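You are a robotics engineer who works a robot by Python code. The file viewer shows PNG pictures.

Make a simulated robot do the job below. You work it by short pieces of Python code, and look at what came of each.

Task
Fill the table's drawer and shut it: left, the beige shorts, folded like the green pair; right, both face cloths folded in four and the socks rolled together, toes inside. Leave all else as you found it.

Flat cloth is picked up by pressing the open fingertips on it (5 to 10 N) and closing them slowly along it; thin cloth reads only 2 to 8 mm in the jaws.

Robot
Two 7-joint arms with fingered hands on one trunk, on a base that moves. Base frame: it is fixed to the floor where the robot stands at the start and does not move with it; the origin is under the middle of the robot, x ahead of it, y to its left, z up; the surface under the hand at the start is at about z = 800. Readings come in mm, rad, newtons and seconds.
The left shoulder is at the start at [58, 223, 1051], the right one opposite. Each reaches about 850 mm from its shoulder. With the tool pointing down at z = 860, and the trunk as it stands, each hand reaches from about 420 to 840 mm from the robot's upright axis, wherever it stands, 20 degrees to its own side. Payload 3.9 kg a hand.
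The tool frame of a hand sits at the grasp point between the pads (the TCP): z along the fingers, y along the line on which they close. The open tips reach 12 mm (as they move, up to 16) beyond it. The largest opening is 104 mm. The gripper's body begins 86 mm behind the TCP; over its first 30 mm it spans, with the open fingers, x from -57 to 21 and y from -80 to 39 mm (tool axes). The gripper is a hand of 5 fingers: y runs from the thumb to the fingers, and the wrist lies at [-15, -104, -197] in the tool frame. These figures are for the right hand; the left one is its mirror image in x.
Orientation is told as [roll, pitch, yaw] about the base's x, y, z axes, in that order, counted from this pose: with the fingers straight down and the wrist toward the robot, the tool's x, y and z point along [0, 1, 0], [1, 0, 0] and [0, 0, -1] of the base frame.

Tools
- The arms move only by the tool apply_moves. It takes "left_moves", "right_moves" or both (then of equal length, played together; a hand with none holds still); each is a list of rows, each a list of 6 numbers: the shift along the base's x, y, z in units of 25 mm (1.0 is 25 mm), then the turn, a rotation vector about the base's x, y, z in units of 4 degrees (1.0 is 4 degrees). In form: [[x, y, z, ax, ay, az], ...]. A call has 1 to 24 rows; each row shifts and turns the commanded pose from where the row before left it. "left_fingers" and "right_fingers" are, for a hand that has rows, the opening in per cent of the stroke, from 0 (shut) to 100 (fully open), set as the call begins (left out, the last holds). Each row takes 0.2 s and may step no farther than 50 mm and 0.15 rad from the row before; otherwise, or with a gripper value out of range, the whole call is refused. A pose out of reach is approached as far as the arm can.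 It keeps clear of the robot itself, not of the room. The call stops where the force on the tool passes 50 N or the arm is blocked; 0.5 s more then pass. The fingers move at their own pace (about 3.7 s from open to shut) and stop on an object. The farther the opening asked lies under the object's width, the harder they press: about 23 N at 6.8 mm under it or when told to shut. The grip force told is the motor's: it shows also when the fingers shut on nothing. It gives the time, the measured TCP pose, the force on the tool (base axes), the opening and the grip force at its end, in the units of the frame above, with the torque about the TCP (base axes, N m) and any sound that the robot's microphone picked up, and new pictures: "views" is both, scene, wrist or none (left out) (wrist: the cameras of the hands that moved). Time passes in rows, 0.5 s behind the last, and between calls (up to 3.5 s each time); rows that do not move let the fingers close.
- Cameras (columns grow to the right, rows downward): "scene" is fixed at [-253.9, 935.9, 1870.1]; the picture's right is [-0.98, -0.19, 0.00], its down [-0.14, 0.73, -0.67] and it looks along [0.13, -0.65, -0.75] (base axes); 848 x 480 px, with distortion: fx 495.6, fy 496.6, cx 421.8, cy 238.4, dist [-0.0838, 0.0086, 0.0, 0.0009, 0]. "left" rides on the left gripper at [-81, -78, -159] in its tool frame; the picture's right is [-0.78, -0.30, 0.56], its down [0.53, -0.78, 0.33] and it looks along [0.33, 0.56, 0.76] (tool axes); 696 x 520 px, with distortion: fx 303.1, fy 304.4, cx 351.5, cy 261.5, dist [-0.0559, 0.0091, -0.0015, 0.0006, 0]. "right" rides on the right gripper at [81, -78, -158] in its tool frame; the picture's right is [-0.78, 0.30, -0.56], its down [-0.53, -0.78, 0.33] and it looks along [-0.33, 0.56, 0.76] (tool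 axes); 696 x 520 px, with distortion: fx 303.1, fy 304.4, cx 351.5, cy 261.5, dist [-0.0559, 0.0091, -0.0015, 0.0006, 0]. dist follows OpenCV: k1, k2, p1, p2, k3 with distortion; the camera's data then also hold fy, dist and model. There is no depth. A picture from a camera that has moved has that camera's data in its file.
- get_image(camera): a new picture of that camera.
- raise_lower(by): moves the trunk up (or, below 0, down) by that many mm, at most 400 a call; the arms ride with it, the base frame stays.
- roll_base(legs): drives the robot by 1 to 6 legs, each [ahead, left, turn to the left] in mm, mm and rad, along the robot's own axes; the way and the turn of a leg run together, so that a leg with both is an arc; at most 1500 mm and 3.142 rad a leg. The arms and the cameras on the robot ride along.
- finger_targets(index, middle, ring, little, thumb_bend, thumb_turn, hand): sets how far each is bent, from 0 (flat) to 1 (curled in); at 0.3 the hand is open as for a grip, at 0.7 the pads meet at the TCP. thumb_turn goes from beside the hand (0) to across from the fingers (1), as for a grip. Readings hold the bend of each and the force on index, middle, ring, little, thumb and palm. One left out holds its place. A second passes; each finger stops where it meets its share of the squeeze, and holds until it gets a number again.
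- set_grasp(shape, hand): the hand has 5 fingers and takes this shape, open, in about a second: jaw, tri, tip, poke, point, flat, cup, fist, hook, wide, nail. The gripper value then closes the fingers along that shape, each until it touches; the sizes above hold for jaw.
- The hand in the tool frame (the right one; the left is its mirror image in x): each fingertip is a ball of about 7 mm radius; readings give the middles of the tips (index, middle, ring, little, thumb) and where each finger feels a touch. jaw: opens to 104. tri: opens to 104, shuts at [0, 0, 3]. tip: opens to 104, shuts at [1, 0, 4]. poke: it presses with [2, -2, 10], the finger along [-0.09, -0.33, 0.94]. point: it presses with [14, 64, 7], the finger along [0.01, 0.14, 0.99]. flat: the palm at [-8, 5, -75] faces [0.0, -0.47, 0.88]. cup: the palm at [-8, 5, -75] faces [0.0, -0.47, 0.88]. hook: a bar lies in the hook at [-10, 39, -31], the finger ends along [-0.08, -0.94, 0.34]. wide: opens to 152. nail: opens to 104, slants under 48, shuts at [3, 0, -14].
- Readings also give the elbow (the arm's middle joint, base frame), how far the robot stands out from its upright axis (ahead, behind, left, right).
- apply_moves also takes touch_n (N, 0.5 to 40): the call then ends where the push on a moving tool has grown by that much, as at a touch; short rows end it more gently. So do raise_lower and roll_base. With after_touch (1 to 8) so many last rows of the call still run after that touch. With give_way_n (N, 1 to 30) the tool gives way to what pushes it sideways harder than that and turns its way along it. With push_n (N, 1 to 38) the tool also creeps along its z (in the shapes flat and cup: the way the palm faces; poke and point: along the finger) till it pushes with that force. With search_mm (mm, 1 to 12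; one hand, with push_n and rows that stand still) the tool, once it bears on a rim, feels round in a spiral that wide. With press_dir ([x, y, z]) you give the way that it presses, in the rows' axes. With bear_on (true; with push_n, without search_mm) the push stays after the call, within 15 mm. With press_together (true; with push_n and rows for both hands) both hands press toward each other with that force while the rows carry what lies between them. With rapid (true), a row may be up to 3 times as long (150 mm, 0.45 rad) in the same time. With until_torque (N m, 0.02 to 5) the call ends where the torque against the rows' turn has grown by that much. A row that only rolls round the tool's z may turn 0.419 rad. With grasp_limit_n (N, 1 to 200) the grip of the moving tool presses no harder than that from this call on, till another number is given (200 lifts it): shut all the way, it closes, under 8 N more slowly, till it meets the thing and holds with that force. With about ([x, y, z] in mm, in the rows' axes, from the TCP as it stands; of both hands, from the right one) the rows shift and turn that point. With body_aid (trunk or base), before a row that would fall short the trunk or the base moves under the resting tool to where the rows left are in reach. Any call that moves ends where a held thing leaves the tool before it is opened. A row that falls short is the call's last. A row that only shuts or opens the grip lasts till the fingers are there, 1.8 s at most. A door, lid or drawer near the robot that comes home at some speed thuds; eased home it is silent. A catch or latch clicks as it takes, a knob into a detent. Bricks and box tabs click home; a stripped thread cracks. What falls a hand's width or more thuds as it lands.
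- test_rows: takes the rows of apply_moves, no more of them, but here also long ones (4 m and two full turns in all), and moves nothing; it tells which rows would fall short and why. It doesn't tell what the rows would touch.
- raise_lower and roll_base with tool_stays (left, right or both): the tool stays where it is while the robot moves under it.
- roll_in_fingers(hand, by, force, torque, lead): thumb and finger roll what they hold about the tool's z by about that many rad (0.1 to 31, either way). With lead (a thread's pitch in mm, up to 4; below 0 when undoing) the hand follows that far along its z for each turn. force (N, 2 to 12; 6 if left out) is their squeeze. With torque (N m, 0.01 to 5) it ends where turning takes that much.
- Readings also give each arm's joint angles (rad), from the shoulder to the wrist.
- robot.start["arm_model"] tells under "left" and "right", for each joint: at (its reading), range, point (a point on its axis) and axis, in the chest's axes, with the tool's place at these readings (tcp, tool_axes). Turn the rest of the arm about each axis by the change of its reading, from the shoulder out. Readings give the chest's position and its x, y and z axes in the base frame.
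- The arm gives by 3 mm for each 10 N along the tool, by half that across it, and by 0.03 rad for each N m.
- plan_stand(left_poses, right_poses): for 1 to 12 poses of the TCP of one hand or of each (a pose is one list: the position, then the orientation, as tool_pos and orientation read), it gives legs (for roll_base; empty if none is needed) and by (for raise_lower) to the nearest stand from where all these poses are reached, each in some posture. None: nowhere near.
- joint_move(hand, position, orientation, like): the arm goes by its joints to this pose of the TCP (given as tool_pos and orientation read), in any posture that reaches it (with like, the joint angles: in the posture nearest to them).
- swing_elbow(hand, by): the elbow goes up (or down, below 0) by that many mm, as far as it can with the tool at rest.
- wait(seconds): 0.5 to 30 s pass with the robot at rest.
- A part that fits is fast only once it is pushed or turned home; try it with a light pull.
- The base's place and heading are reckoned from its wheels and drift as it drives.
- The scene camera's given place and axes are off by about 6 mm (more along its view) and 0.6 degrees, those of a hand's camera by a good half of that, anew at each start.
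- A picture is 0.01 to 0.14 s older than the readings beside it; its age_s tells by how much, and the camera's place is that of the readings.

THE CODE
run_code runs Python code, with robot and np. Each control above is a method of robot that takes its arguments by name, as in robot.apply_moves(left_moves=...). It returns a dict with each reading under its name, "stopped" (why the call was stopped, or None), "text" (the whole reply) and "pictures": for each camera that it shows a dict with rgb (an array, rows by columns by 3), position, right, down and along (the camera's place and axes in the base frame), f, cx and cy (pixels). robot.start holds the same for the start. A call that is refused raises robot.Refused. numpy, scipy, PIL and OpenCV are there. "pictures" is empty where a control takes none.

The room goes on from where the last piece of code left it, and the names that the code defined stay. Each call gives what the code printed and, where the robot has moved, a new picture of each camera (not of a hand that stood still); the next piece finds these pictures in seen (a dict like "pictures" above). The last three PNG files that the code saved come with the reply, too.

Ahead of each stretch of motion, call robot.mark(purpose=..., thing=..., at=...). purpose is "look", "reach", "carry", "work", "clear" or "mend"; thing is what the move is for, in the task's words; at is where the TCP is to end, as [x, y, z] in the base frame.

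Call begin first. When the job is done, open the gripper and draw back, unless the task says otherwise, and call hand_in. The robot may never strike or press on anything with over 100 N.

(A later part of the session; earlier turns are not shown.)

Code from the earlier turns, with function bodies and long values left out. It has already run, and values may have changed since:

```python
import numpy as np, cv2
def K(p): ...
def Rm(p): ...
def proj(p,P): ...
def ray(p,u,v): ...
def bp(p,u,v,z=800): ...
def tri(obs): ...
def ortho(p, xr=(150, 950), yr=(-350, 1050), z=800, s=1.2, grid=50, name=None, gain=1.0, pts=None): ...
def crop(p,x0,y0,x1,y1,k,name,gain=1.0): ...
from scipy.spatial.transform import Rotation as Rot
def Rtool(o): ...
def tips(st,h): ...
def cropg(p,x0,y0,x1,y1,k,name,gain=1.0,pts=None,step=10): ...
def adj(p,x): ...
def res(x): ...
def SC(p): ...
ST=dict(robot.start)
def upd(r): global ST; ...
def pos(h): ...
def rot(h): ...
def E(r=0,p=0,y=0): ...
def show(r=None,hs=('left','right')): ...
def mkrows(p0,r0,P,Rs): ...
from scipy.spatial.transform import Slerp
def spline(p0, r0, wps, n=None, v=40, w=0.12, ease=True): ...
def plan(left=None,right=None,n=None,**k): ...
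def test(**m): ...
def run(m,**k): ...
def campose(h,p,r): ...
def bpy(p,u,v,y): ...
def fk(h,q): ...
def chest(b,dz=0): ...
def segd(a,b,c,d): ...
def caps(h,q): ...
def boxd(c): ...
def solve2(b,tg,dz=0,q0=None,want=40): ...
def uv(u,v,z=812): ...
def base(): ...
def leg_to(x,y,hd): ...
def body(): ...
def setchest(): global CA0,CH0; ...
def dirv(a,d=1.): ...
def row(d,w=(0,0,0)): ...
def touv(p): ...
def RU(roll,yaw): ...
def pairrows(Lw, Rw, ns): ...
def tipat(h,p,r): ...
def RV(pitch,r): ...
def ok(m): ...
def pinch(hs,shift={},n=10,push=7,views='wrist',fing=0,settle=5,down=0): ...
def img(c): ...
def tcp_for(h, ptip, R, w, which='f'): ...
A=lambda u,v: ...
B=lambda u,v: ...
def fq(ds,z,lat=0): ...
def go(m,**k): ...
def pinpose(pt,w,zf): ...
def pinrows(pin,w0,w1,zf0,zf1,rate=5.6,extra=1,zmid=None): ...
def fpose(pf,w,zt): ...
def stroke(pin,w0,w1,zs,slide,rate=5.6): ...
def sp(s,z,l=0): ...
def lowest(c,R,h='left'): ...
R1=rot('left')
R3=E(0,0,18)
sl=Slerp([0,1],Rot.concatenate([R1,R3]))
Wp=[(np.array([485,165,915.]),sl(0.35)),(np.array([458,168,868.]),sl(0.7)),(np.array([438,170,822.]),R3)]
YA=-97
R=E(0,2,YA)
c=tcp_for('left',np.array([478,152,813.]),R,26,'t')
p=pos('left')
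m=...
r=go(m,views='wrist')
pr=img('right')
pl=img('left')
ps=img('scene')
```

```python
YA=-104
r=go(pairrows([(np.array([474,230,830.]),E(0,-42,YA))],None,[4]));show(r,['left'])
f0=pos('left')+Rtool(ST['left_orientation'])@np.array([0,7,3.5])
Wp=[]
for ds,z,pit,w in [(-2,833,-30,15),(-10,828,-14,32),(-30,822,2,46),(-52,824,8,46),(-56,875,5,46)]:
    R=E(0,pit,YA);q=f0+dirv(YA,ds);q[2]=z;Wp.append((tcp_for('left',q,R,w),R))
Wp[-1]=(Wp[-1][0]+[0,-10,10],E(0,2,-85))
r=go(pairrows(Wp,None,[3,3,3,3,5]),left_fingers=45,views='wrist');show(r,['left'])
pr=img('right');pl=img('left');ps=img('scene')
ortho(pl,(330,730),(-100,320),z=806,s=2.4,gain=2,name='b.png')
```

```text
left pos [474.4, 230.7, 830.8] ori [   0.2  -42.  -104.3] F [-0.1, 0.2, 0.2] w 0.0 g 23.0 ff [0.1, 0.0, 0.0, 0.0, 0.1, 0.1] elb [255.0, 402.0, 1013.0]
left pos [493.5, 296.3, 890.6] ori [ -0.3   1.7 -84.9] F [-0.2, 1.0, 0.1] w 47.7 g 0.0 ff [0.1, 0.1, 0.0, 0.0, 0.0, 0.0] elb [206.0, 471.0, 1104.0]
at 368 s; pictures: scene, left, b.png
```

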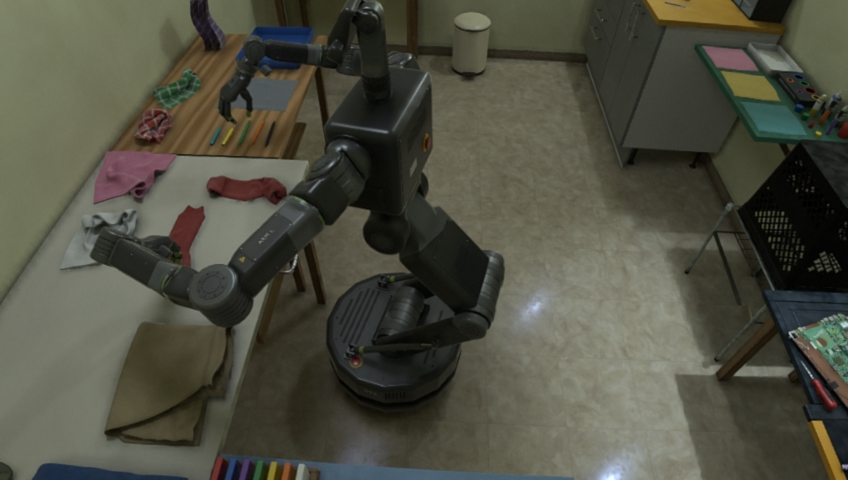

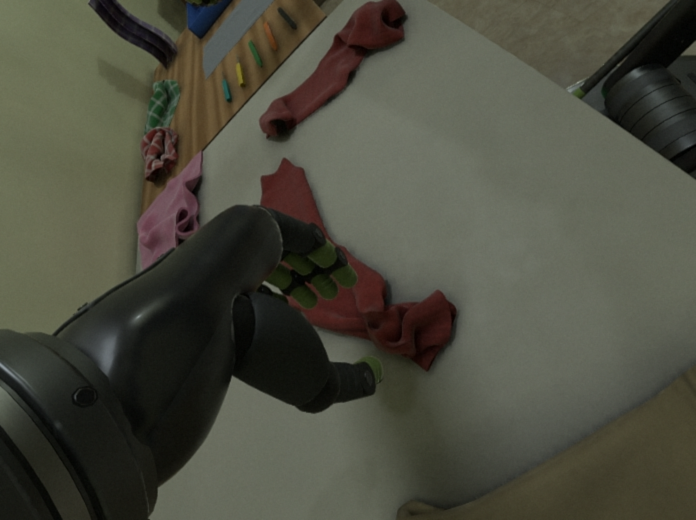

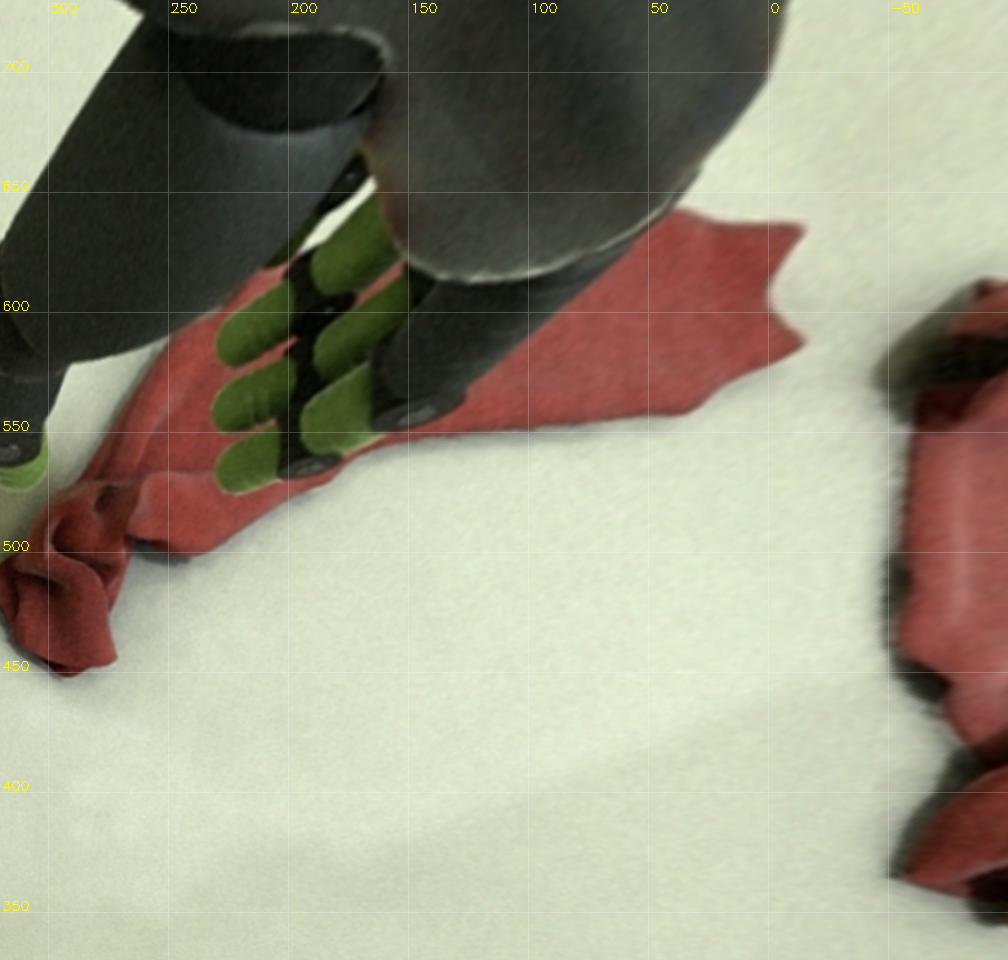

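```python
crop(pl,280,230,480,400,5.5,'a.png',2.6)
```

```text
at 368 s; pictures: a.png
```

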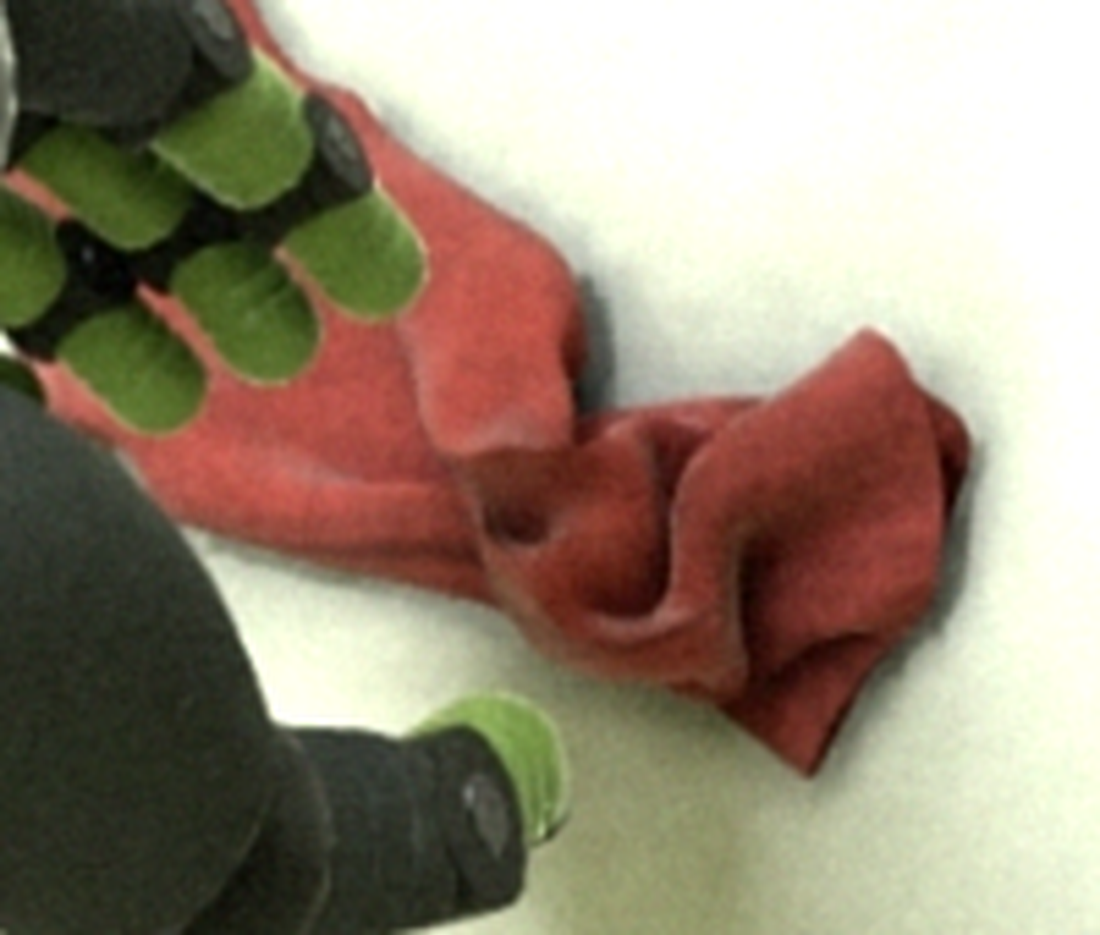

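```python
YA=-87;R=E(0,1,YA)
c=tcp_for('left',np.array([604,40,812.5]),R,40,'t');print(c)
m=pairrows([(c+[-8,25,55],R),(c+[0,0,12],R),(c,R)],None,[9,3,2])
robot.mark(purpose='reach',thing='socks',at=[float(x) for x in c])
r=go(m,left_fingers=39,views='wrist');show(r,['left']);print(tips(ST,'left').round())
pl=img('left');pr=img('right');crop(pr,150,0,450,220,3.4,'a.png',1.8)
```

```text
[605.46701036  12.00777474 814.01102801]
left pos [605.4, 11.5, 814.3] ori [  0.2   1.3 -86.9] F [0.2, 0.5, 0.5] w 38.6 g 0.1 ff [0.0, 0.0, 0.1, 0.0, 0.1, 0.0] elb [355.0, 270.0, 1044.0]
[[600. -16. 810.]
 [618. -15. 810.]
 [635. -15. 814.]
 [650. -17. 826.]
 [604.  40. 812.]]
at 371 s; pictures: scene, left, a.png
```

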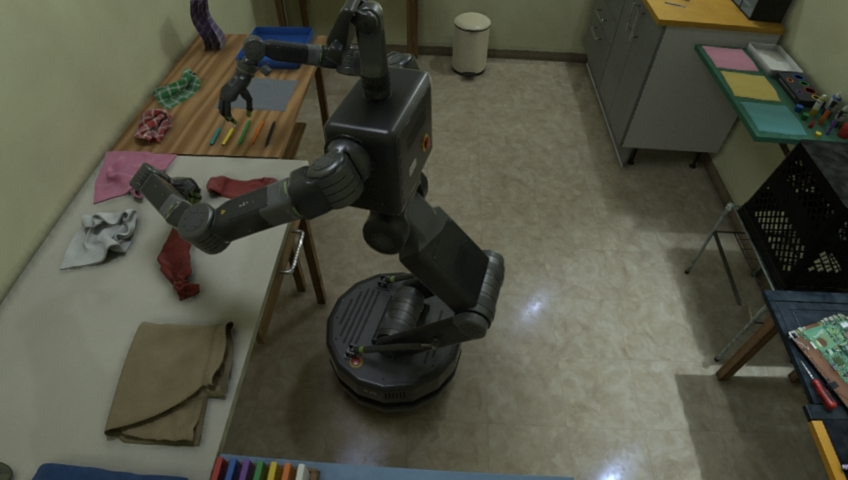

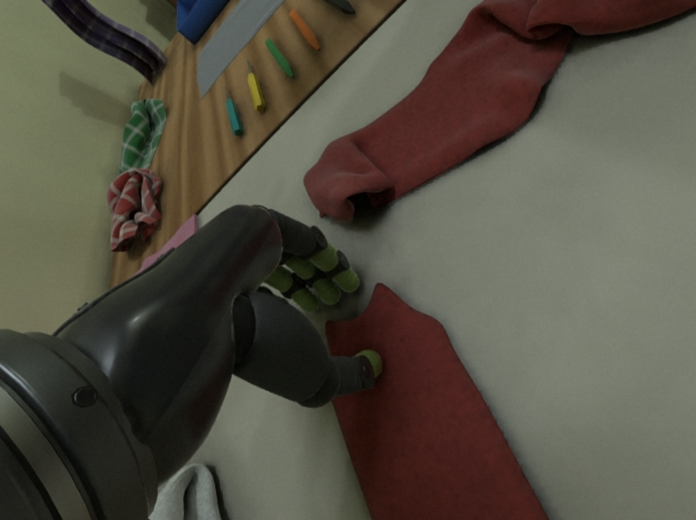

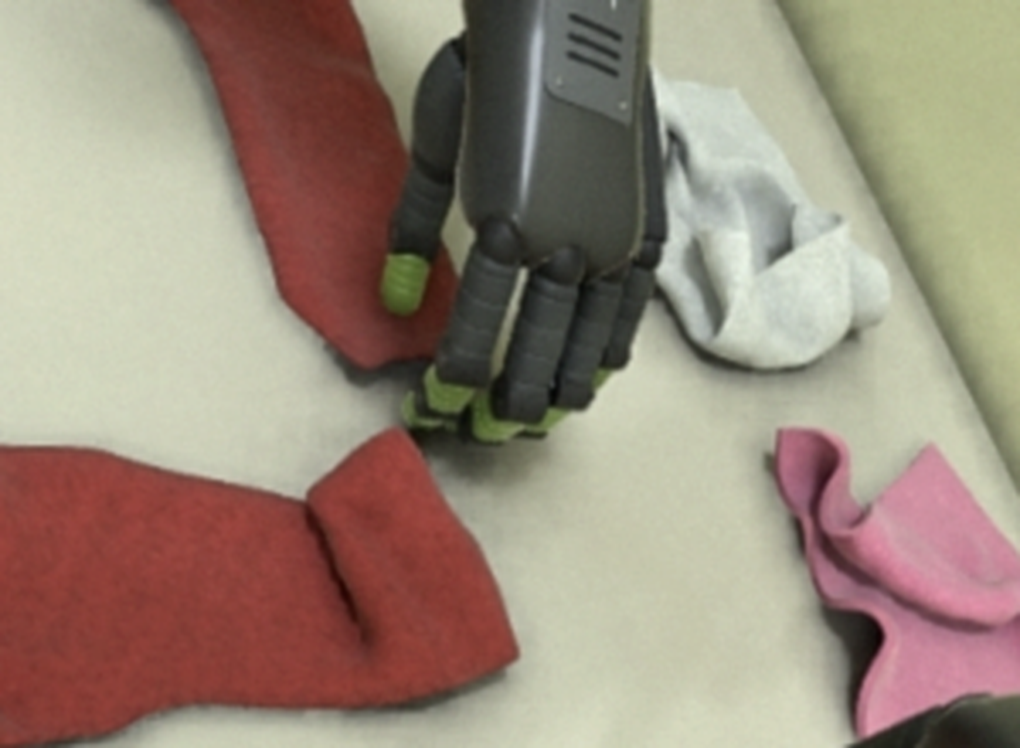

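```python
robot.mark(purpose='carry',thing='socks',at=[480,175,1205])
pinch(['left'],shift={'left':dirv(YA,-20)},n=7,push=5,views='none',settle=3,down=1)
p=pos('left')
m=pairrows([(p+[-6,18,70],E(0,-4,YA)),(np.array([560,130,1030.]),E(0,-8,-70)),(np.array([480,175,1205.]),E(0,-10,-45))],None,[4,6,8])
r=go(m,views='wrist');show(r,['left'])
pr=img('right');pl=img('left');ps=img('scene')
crop(ps,120,130,300,310,5,'a.png',2);crop(pl,280,200,640,520,3,'b.png',2.3)
```

```text
left pos [605.9, 10.3, 812.7] ori [  0.3   1.1 -86.8] F [0.4, 0.7, 5.0] w 40.9 g 0.2 ff [3.2, 0.8, 0.0, 0.0, 0.0, 0.1] elb [355.0, 269.0, 1043.0]
left pos [604.8, 29.2, 813.6] ori [  0.4   1.  -86.9] F [0.0, -0.8, 4.7] w 0.0 g 22.7 ff [0.0, 0.9, 0.0, 0.0, 0.0, 0.0] elb [350.0, 283.0, 1043.0]
left pos [479.7, 177.8, 1201.2] ori [ -0.1 -10.1 -45.2] F [0.0, 0.5, 0.2] w 0.0 g 23.1 ff [0.0, 0.0, 0.0, 0.1, 0.0, 0.0] elb [238.0, 458.0, 1182.0]
at 381 s; pictures: scene, left, a.png, b.png
```

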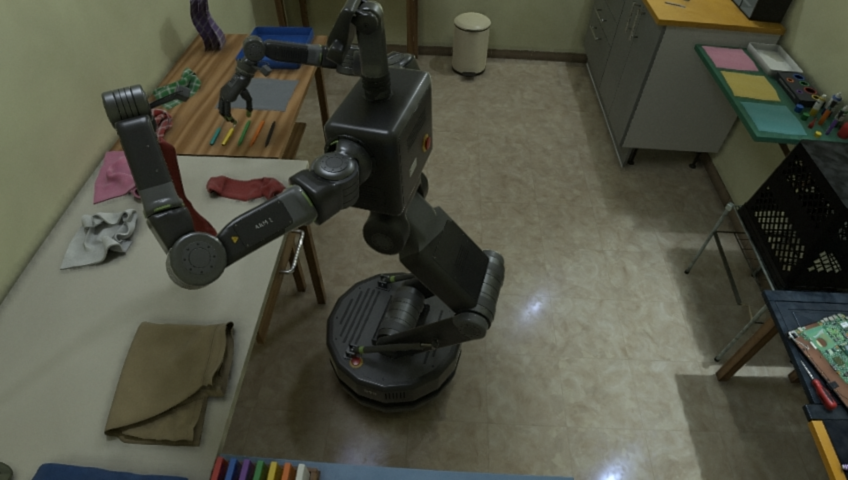

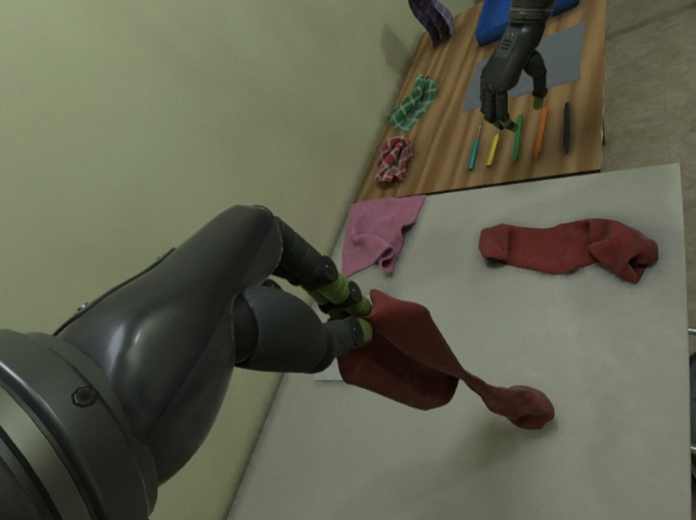

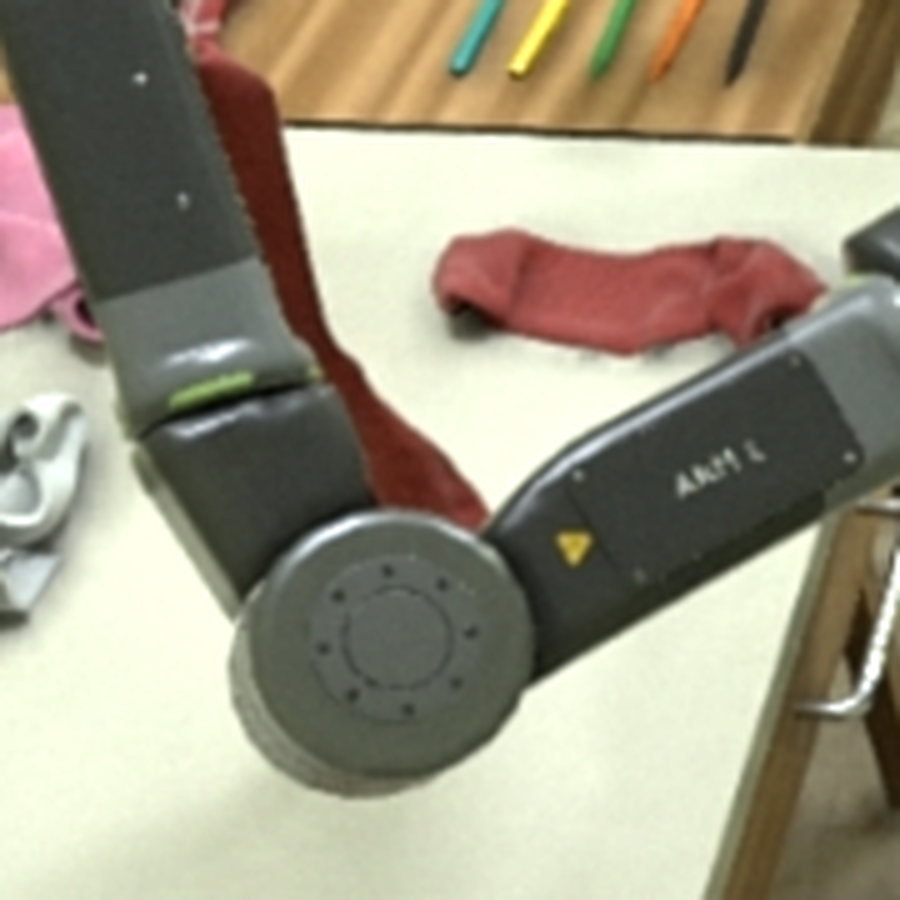

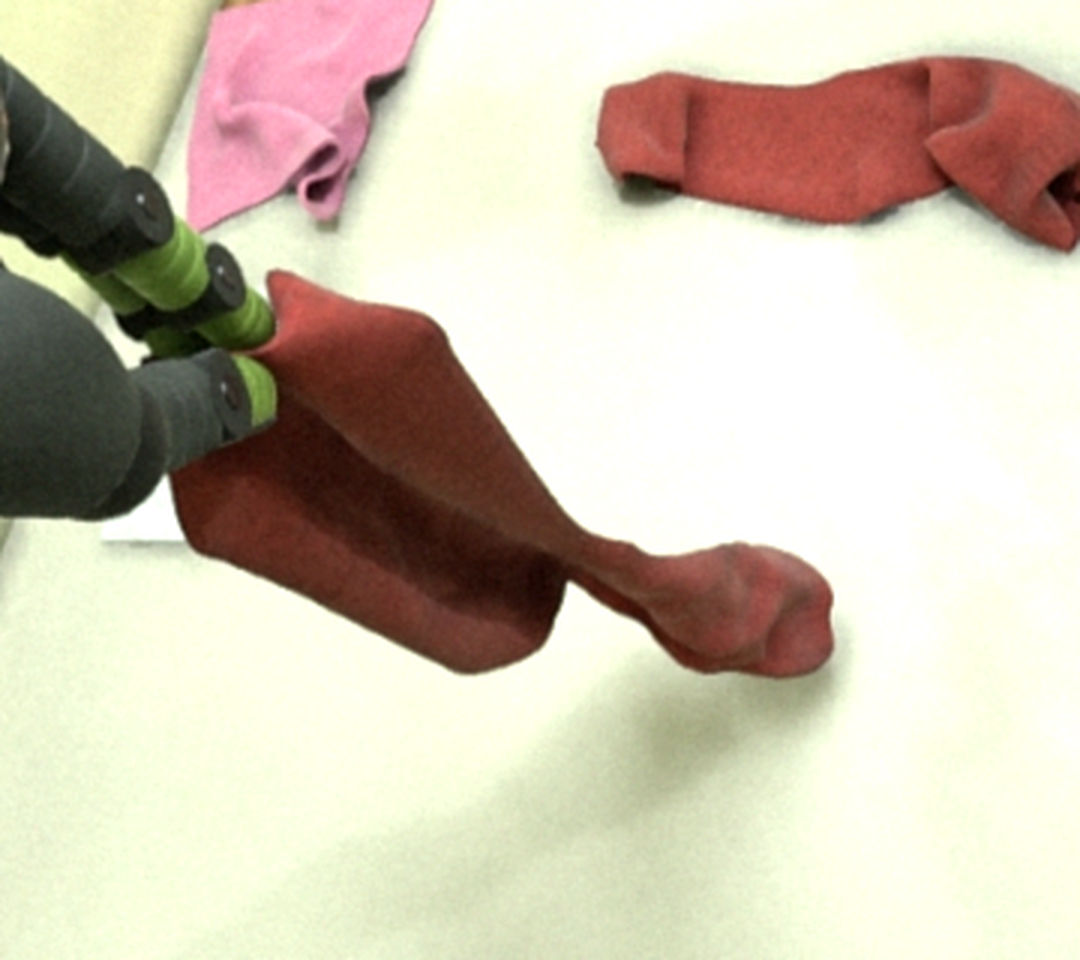

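```python
m=pairrows([(np.array([482,228,1172.]),E(0,-10,-14)),(np.array([515,205,1125.]),E(0,-10,-14)),(np.array([595,148,1010.]),E(0,-8,-42))],None,[6,3,8])
robot.mark(purpose='carry',thing='socks',at=[672,-43,816])
r=go(m,views='wrist');show(r,['left'])
pr=img('right');pl=img('left');ps=img('scene')
crop(pl,280,200,640,520,3,'b.png',2.3)
```

```text
left pos [594.7, 148.4, 1010.6] ori [  0.   -7.9 -41.7] F [0.0, 0.4, 0.3] w 0.0 g 23.0 ff [0.0, 0.0, 0.0, 0.0, 0.0, 0.0] elb [274.0, 429.0, 1123.0]
at 385 s; pictures: scene, left, b.png
```

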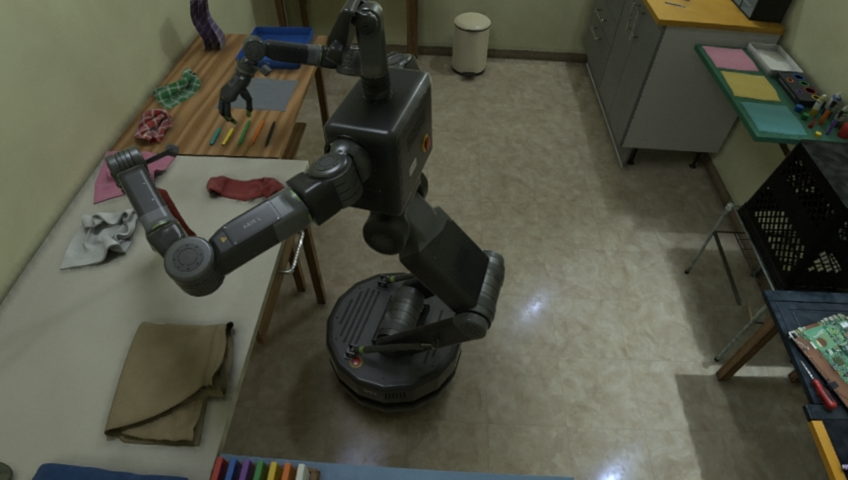

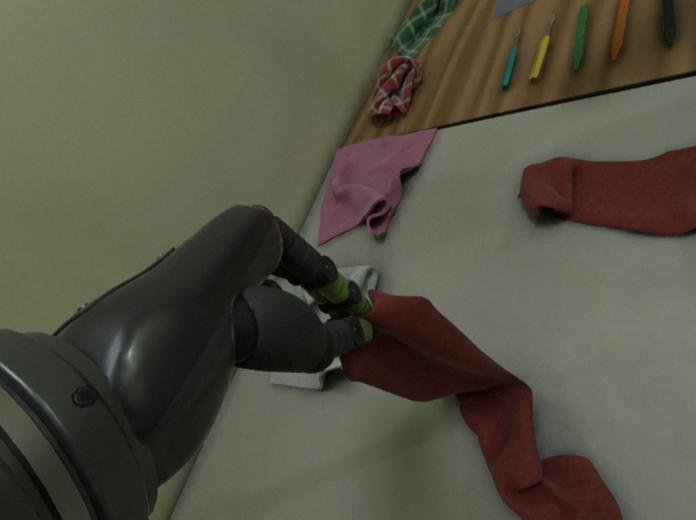

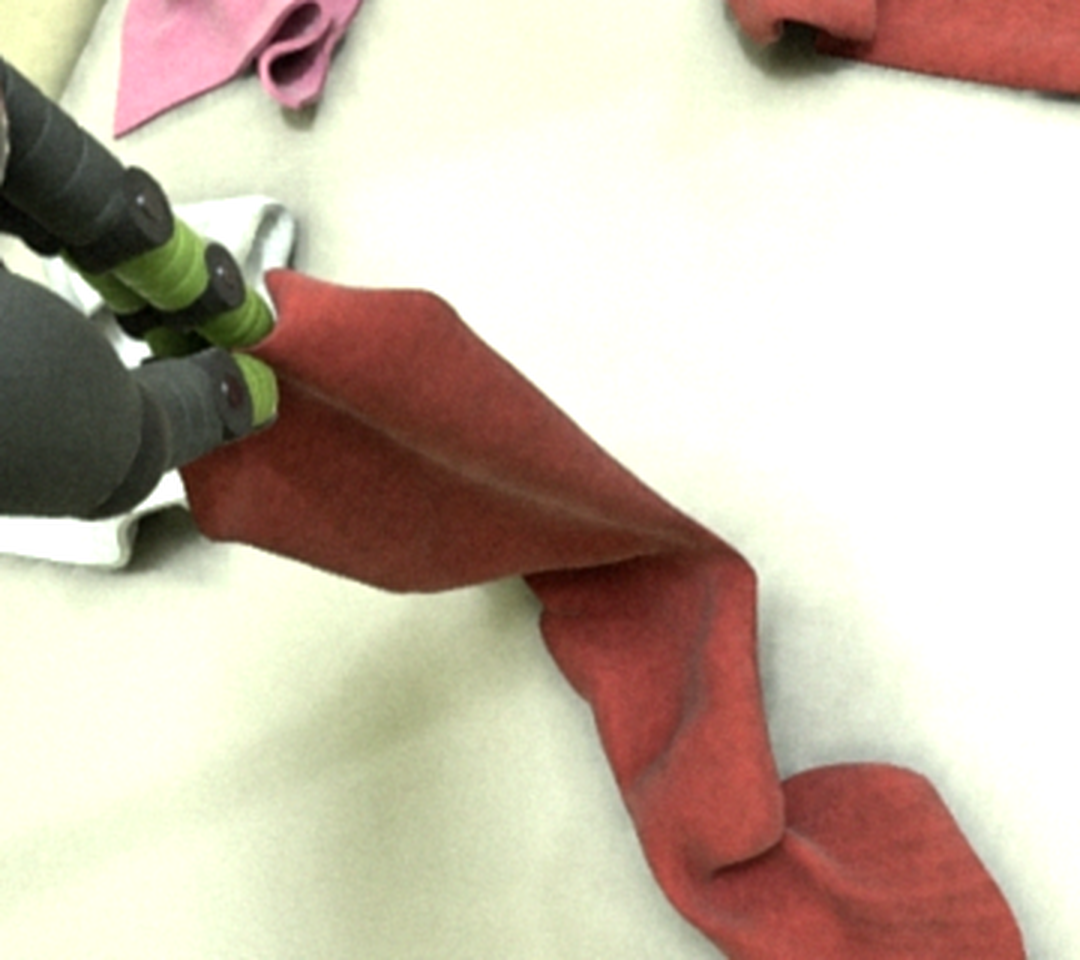

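```python
ortho(pl,(380,730),(-60,320),z=808,s=2.4,gain=2,name='b.png')
```

```text
at 385 s; pictures: b.png
```

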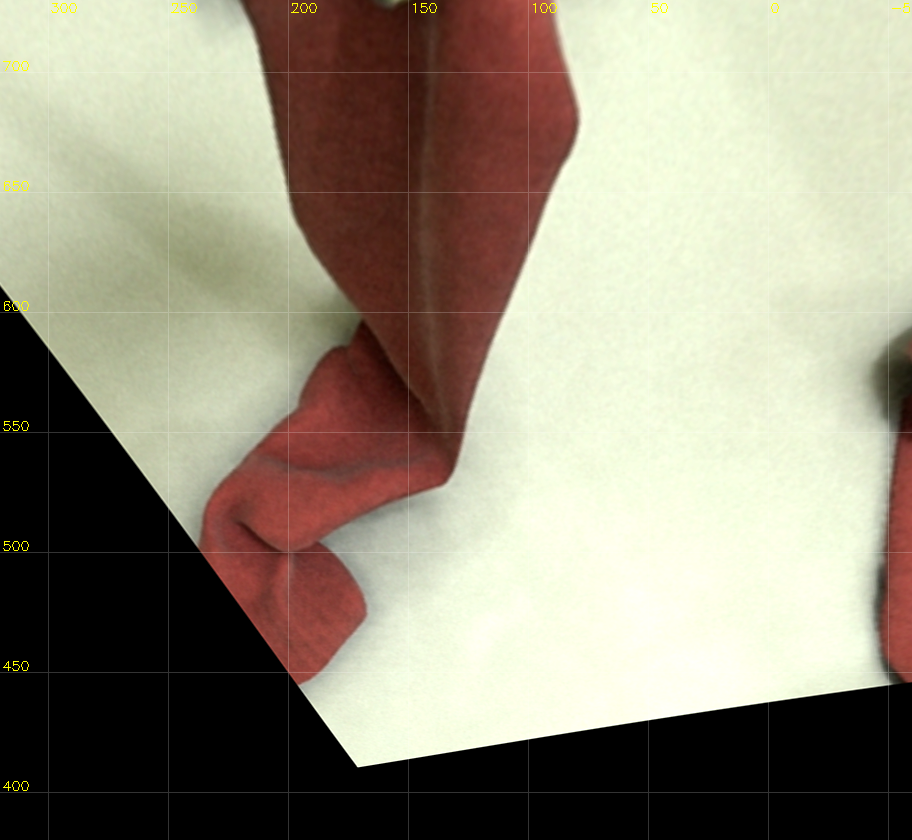

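```python
m=pairrows([(np.array([655,148,1010.]),E(0,-8,-55)),(np.array([664,55,915.]),E(0,-5,-80)),(np.array([668,-35,817.]),E(0,0,-84))],None,[5,7,8])
r=go(m,views='wrist');show(r,['left'])
pr=img('right');pl=img('left');ps=img('scene')
ortho(SC(ps),(380,730),(-160,320),z=806,s=2,gain=2,name='b.png');crop(pr,100,0,400,220,3.4,'a.png',1.8)
```

```text
Traceback (most recent call last):
  File "code132", line 2, in <module>
    r=go(m,views='wrist');show(r,['left'])
  File "code84", line 15, in go
    if 'fall short' in t: raise RuntimeError(t[:700])
                          ^^^^^^^^^^^^^^^^^^^^^^^^^^^
RuntimeError: left hand would fall short: row 19, 20 (row 19: the arm is stretched; short by 4.0 mm and 0.0 rad; the last pose is in reach with the trunk moved by -150.0 mm; with body_aid the robot looks for a place from which the rows are in reach)
left fingertips at the last pose, as now bent (base frame): [[662.0, -42.0, 812.0], [676.0, -38.0, 812.0], [696.0, -33.0, 817.0], [710.0, -32.0, 829.0], [666.0, -29.0, 813.0]]
at 386 s; pictures: scene
```

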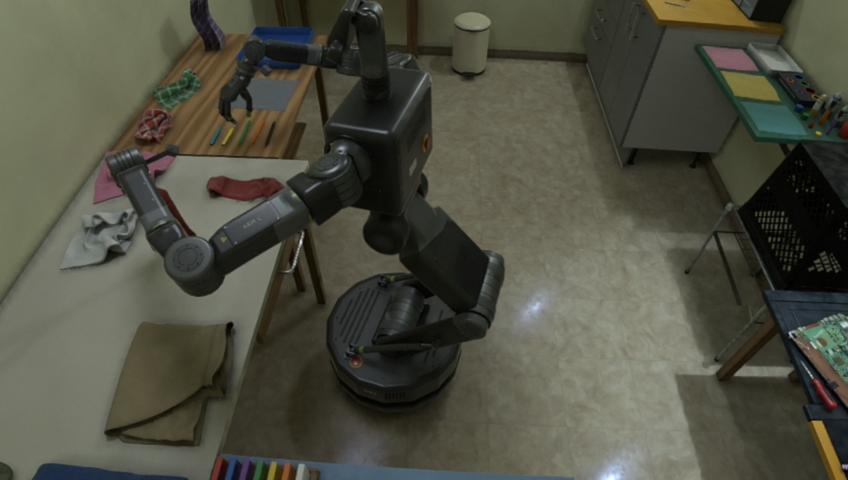

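```python
m=pairrows([(np.array([648,155,1010.]),E(0,-8,-55)),(np.array([645,65,915.]),E(0,-5,-80)),(np.array([638,-22,818.]),E(0,0,-88))],None,[5,7,8])
r=go(m,views='wrist');show(r,['left'])
pr=img('right');pl=img('left');ps=img('scene')
ortho(SC(ps),(380,730),(-160,320),z=806,s=2,gain=2,name='b.png');crop(pr,100,0,400,220,3.4,'a.png',1.8)
```

```text
left pos [639.0, -22.0, 817.5] ori [  0.    0.  -88.2] F [0.4, 0.2, 0.5] w 0.0 g 22.7 ff [0.0, 0.1, 0.1, 0.1, 0.1, 0.0] elb [371.0, 198.0, 1056.0]
at 391 s; pictures: scene, left, b.png, a.png
```

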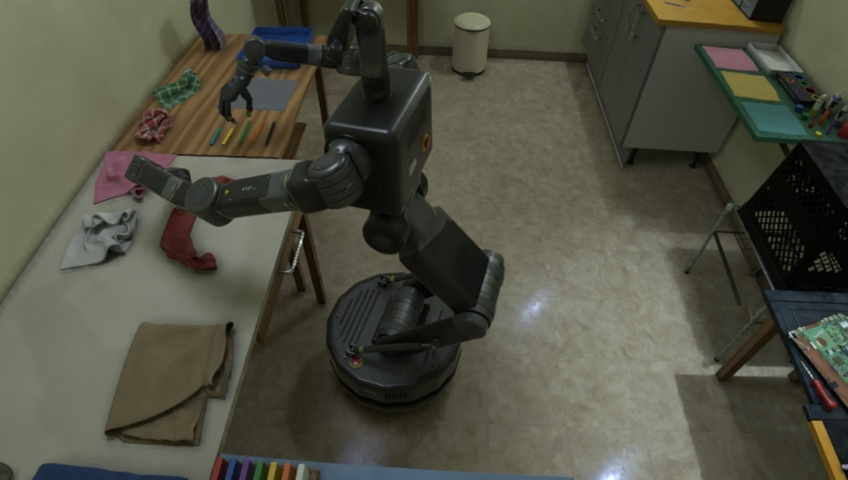

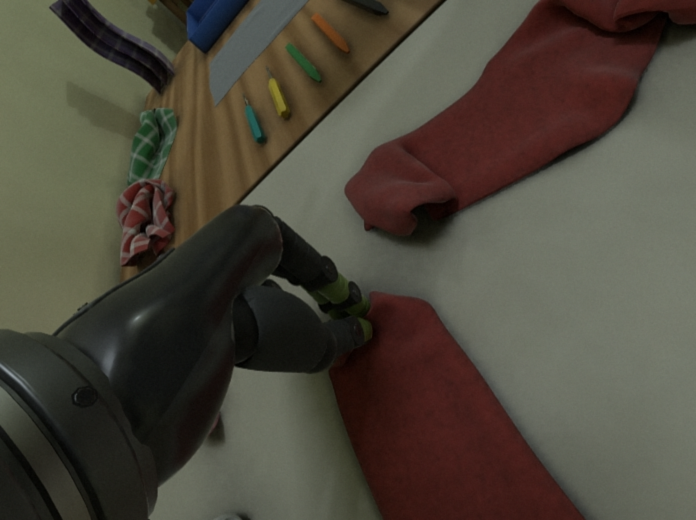

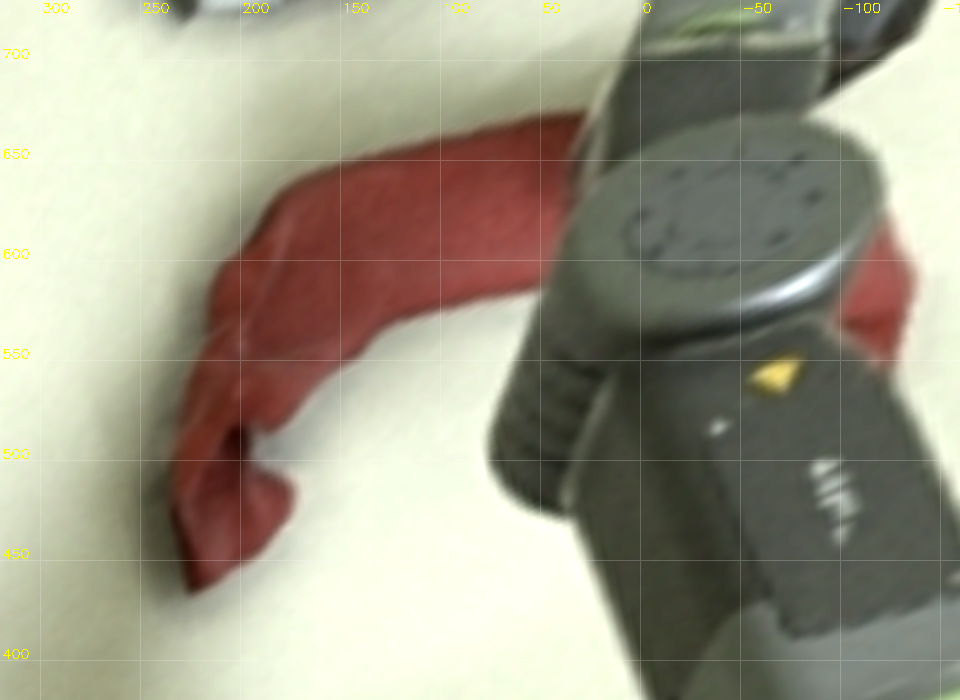

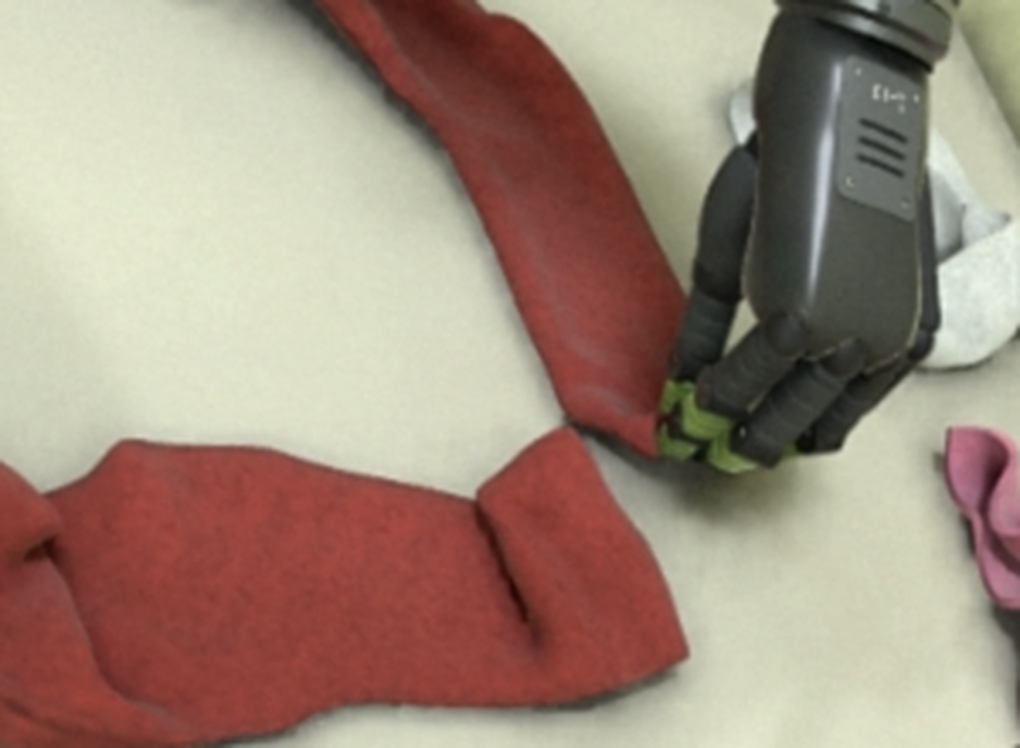

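```python
crop(pl,320,110,500,260,6,'a.png',2.6)
p=pos('left');robot.mark(purpose='reach',thing='socks',at=[620,-92,814])
m=pairrows([(p+[0,0,2],None),(p+[0,-2,12],None),(p+[-4,-20,62],E(0,0,-70)),(np.array([618,-88,880.]),E(0,0,-8))],None,[2,2,4,8])
r=go(m,left_fingers=42,views='wrist');show(r,['left'])
pr=img('right');pl=img('left');ps=img('scene')
ortho(pl,(480,730),(-200,60),z=815,s=3.5,gain=2,name='b.png',pts=tips(ST,'left'));ortho(SC(ps),(380,730),(-160,320),z=806,s=2,gain=2,name='c.png')
```

```text
left pos [617.7, -88.0, 880.6] ori [-0.1  0.  -7.8] F [-0.1, 0.4, 0.1] w 44.0 g 0.1 ff [0.1, 0.0, 0.1, 0.0, 0.0, 0.0] elb [378.0, 214.0, 1085.0]
at 395 s; pictures: scene, left, a.png, b.png, c.png
```

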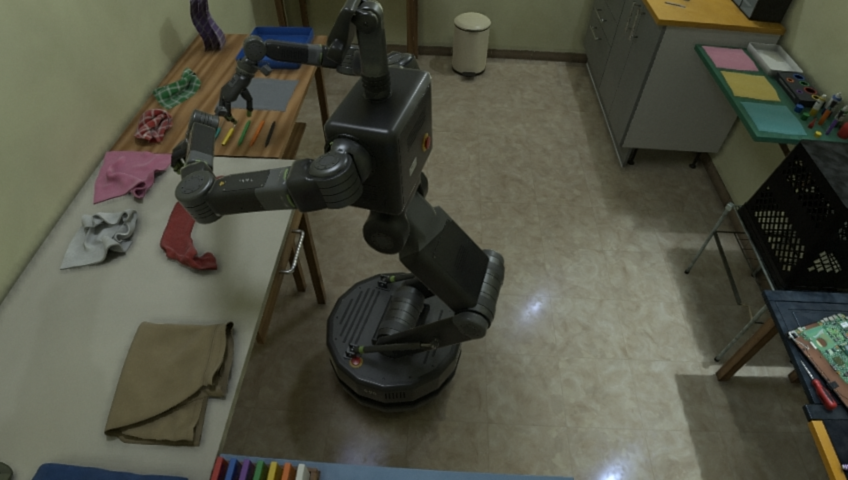

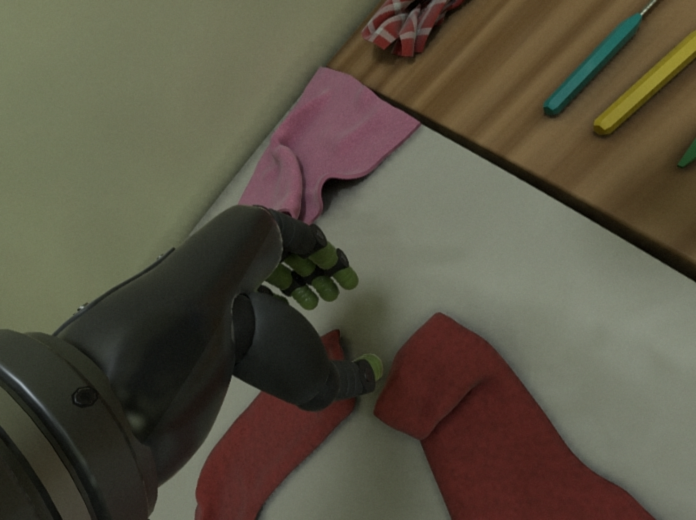

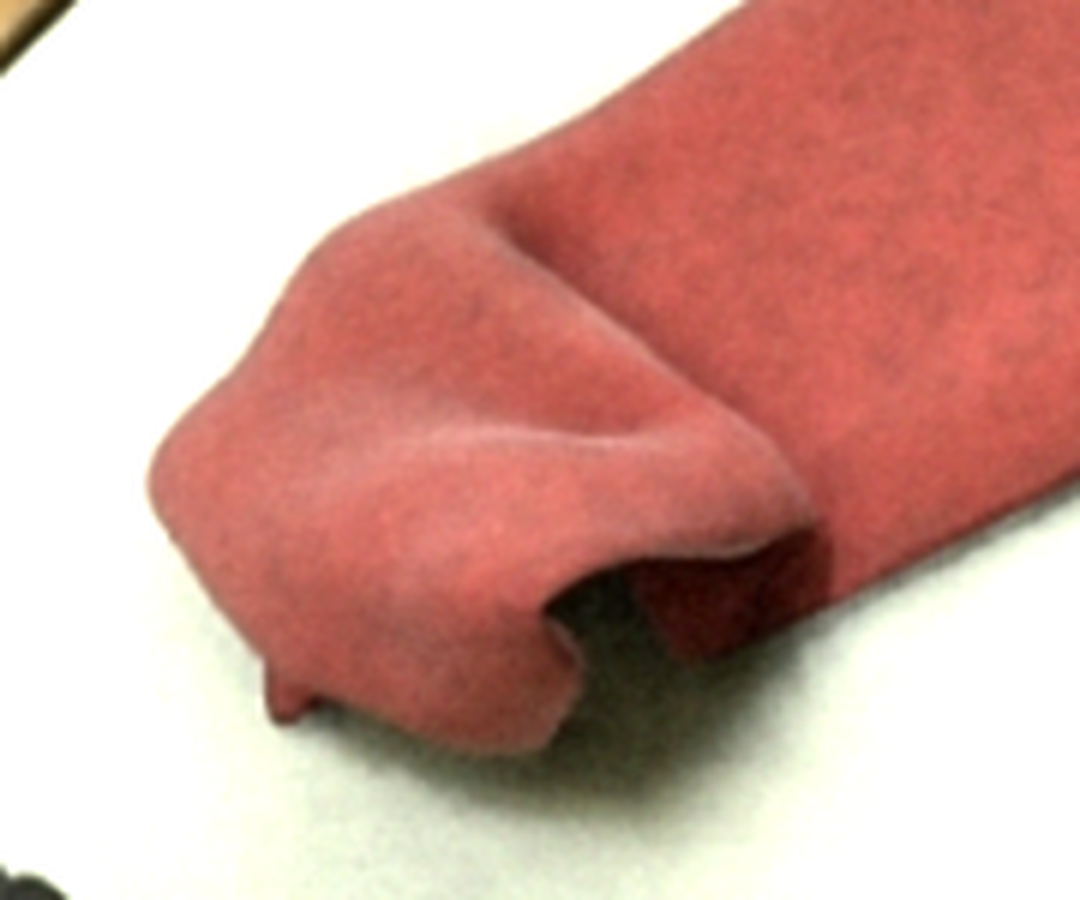

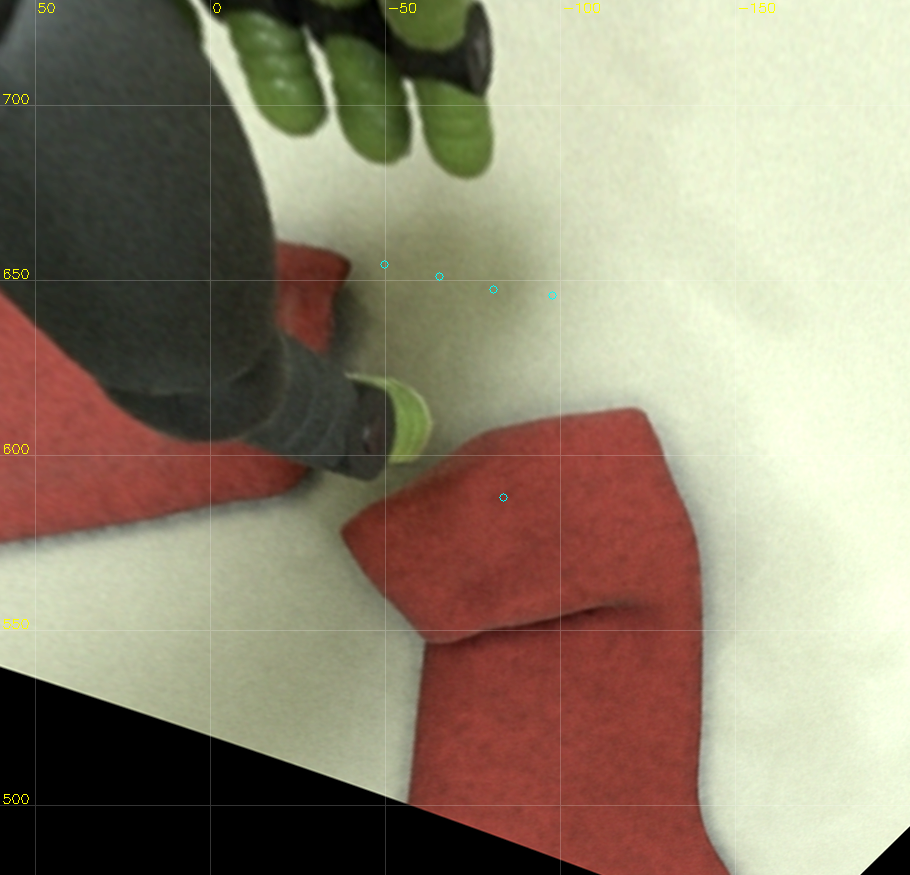

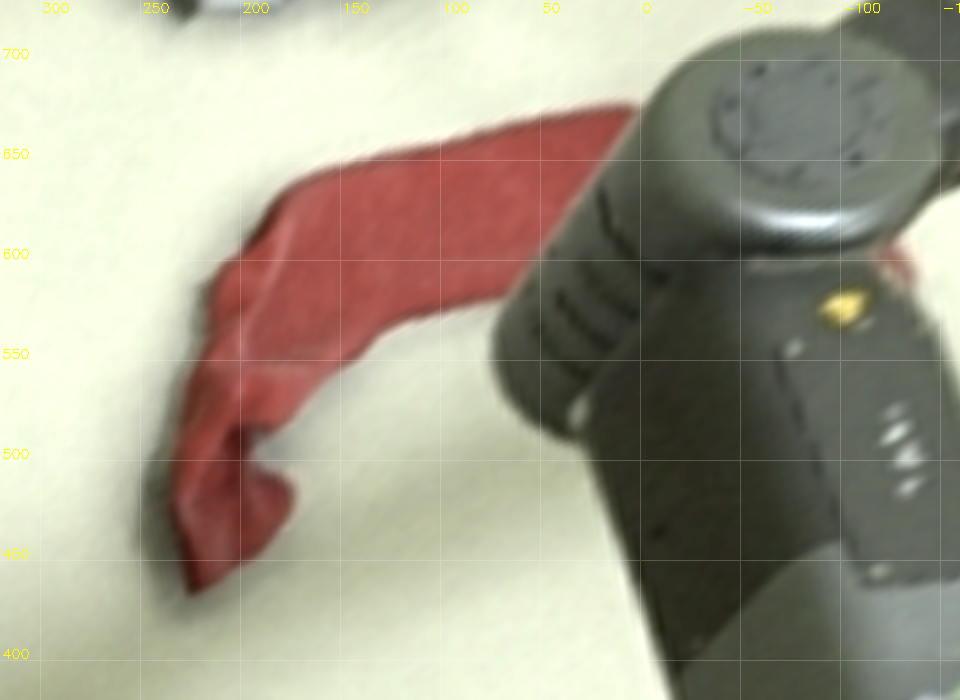

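```python
YA=0;R=E(0,4,YA)
def fp(x,y,z,R,w): return (tcp_for('left',np.array([x,y,z],float),R,w),R)
Wp=[fp(606,-98,850,R,44),fp(598,-98,826,R,44),fp(560,-98,828,R,44),fp(562,-98,856,R,44),fp(615,-96,862,R,44)]
robot.mark(purpose='mend',thing='socks',at=[float(x) for x in Wp[2][0]])
r=go(pairrows(Wp,None,[3,3,5,2,3]),views='wrist');show(r,['left'])
pr=img('right');pl=img('left')
ortho(pl,(480,730),(-200,60),z=812,s=3.5,gain=2,name='b.png',pts=tips(ST,'left'));crop(pr,170,60,370,240,5,'a.png',1.8)
```

```text
left pos [586.2, -96.4, 867.6] ori [ 0.1  4.3 -0.5] F [-0.2, 0.2, 0.3] w 44.0 g 0.1 ff [0.0, 0.0, 0.1, 0.0, 0.0, 0.0] elb [377.0, 200.0, 1076.0]
at 399 s; pictures: scene, left, b.png, a.png
```

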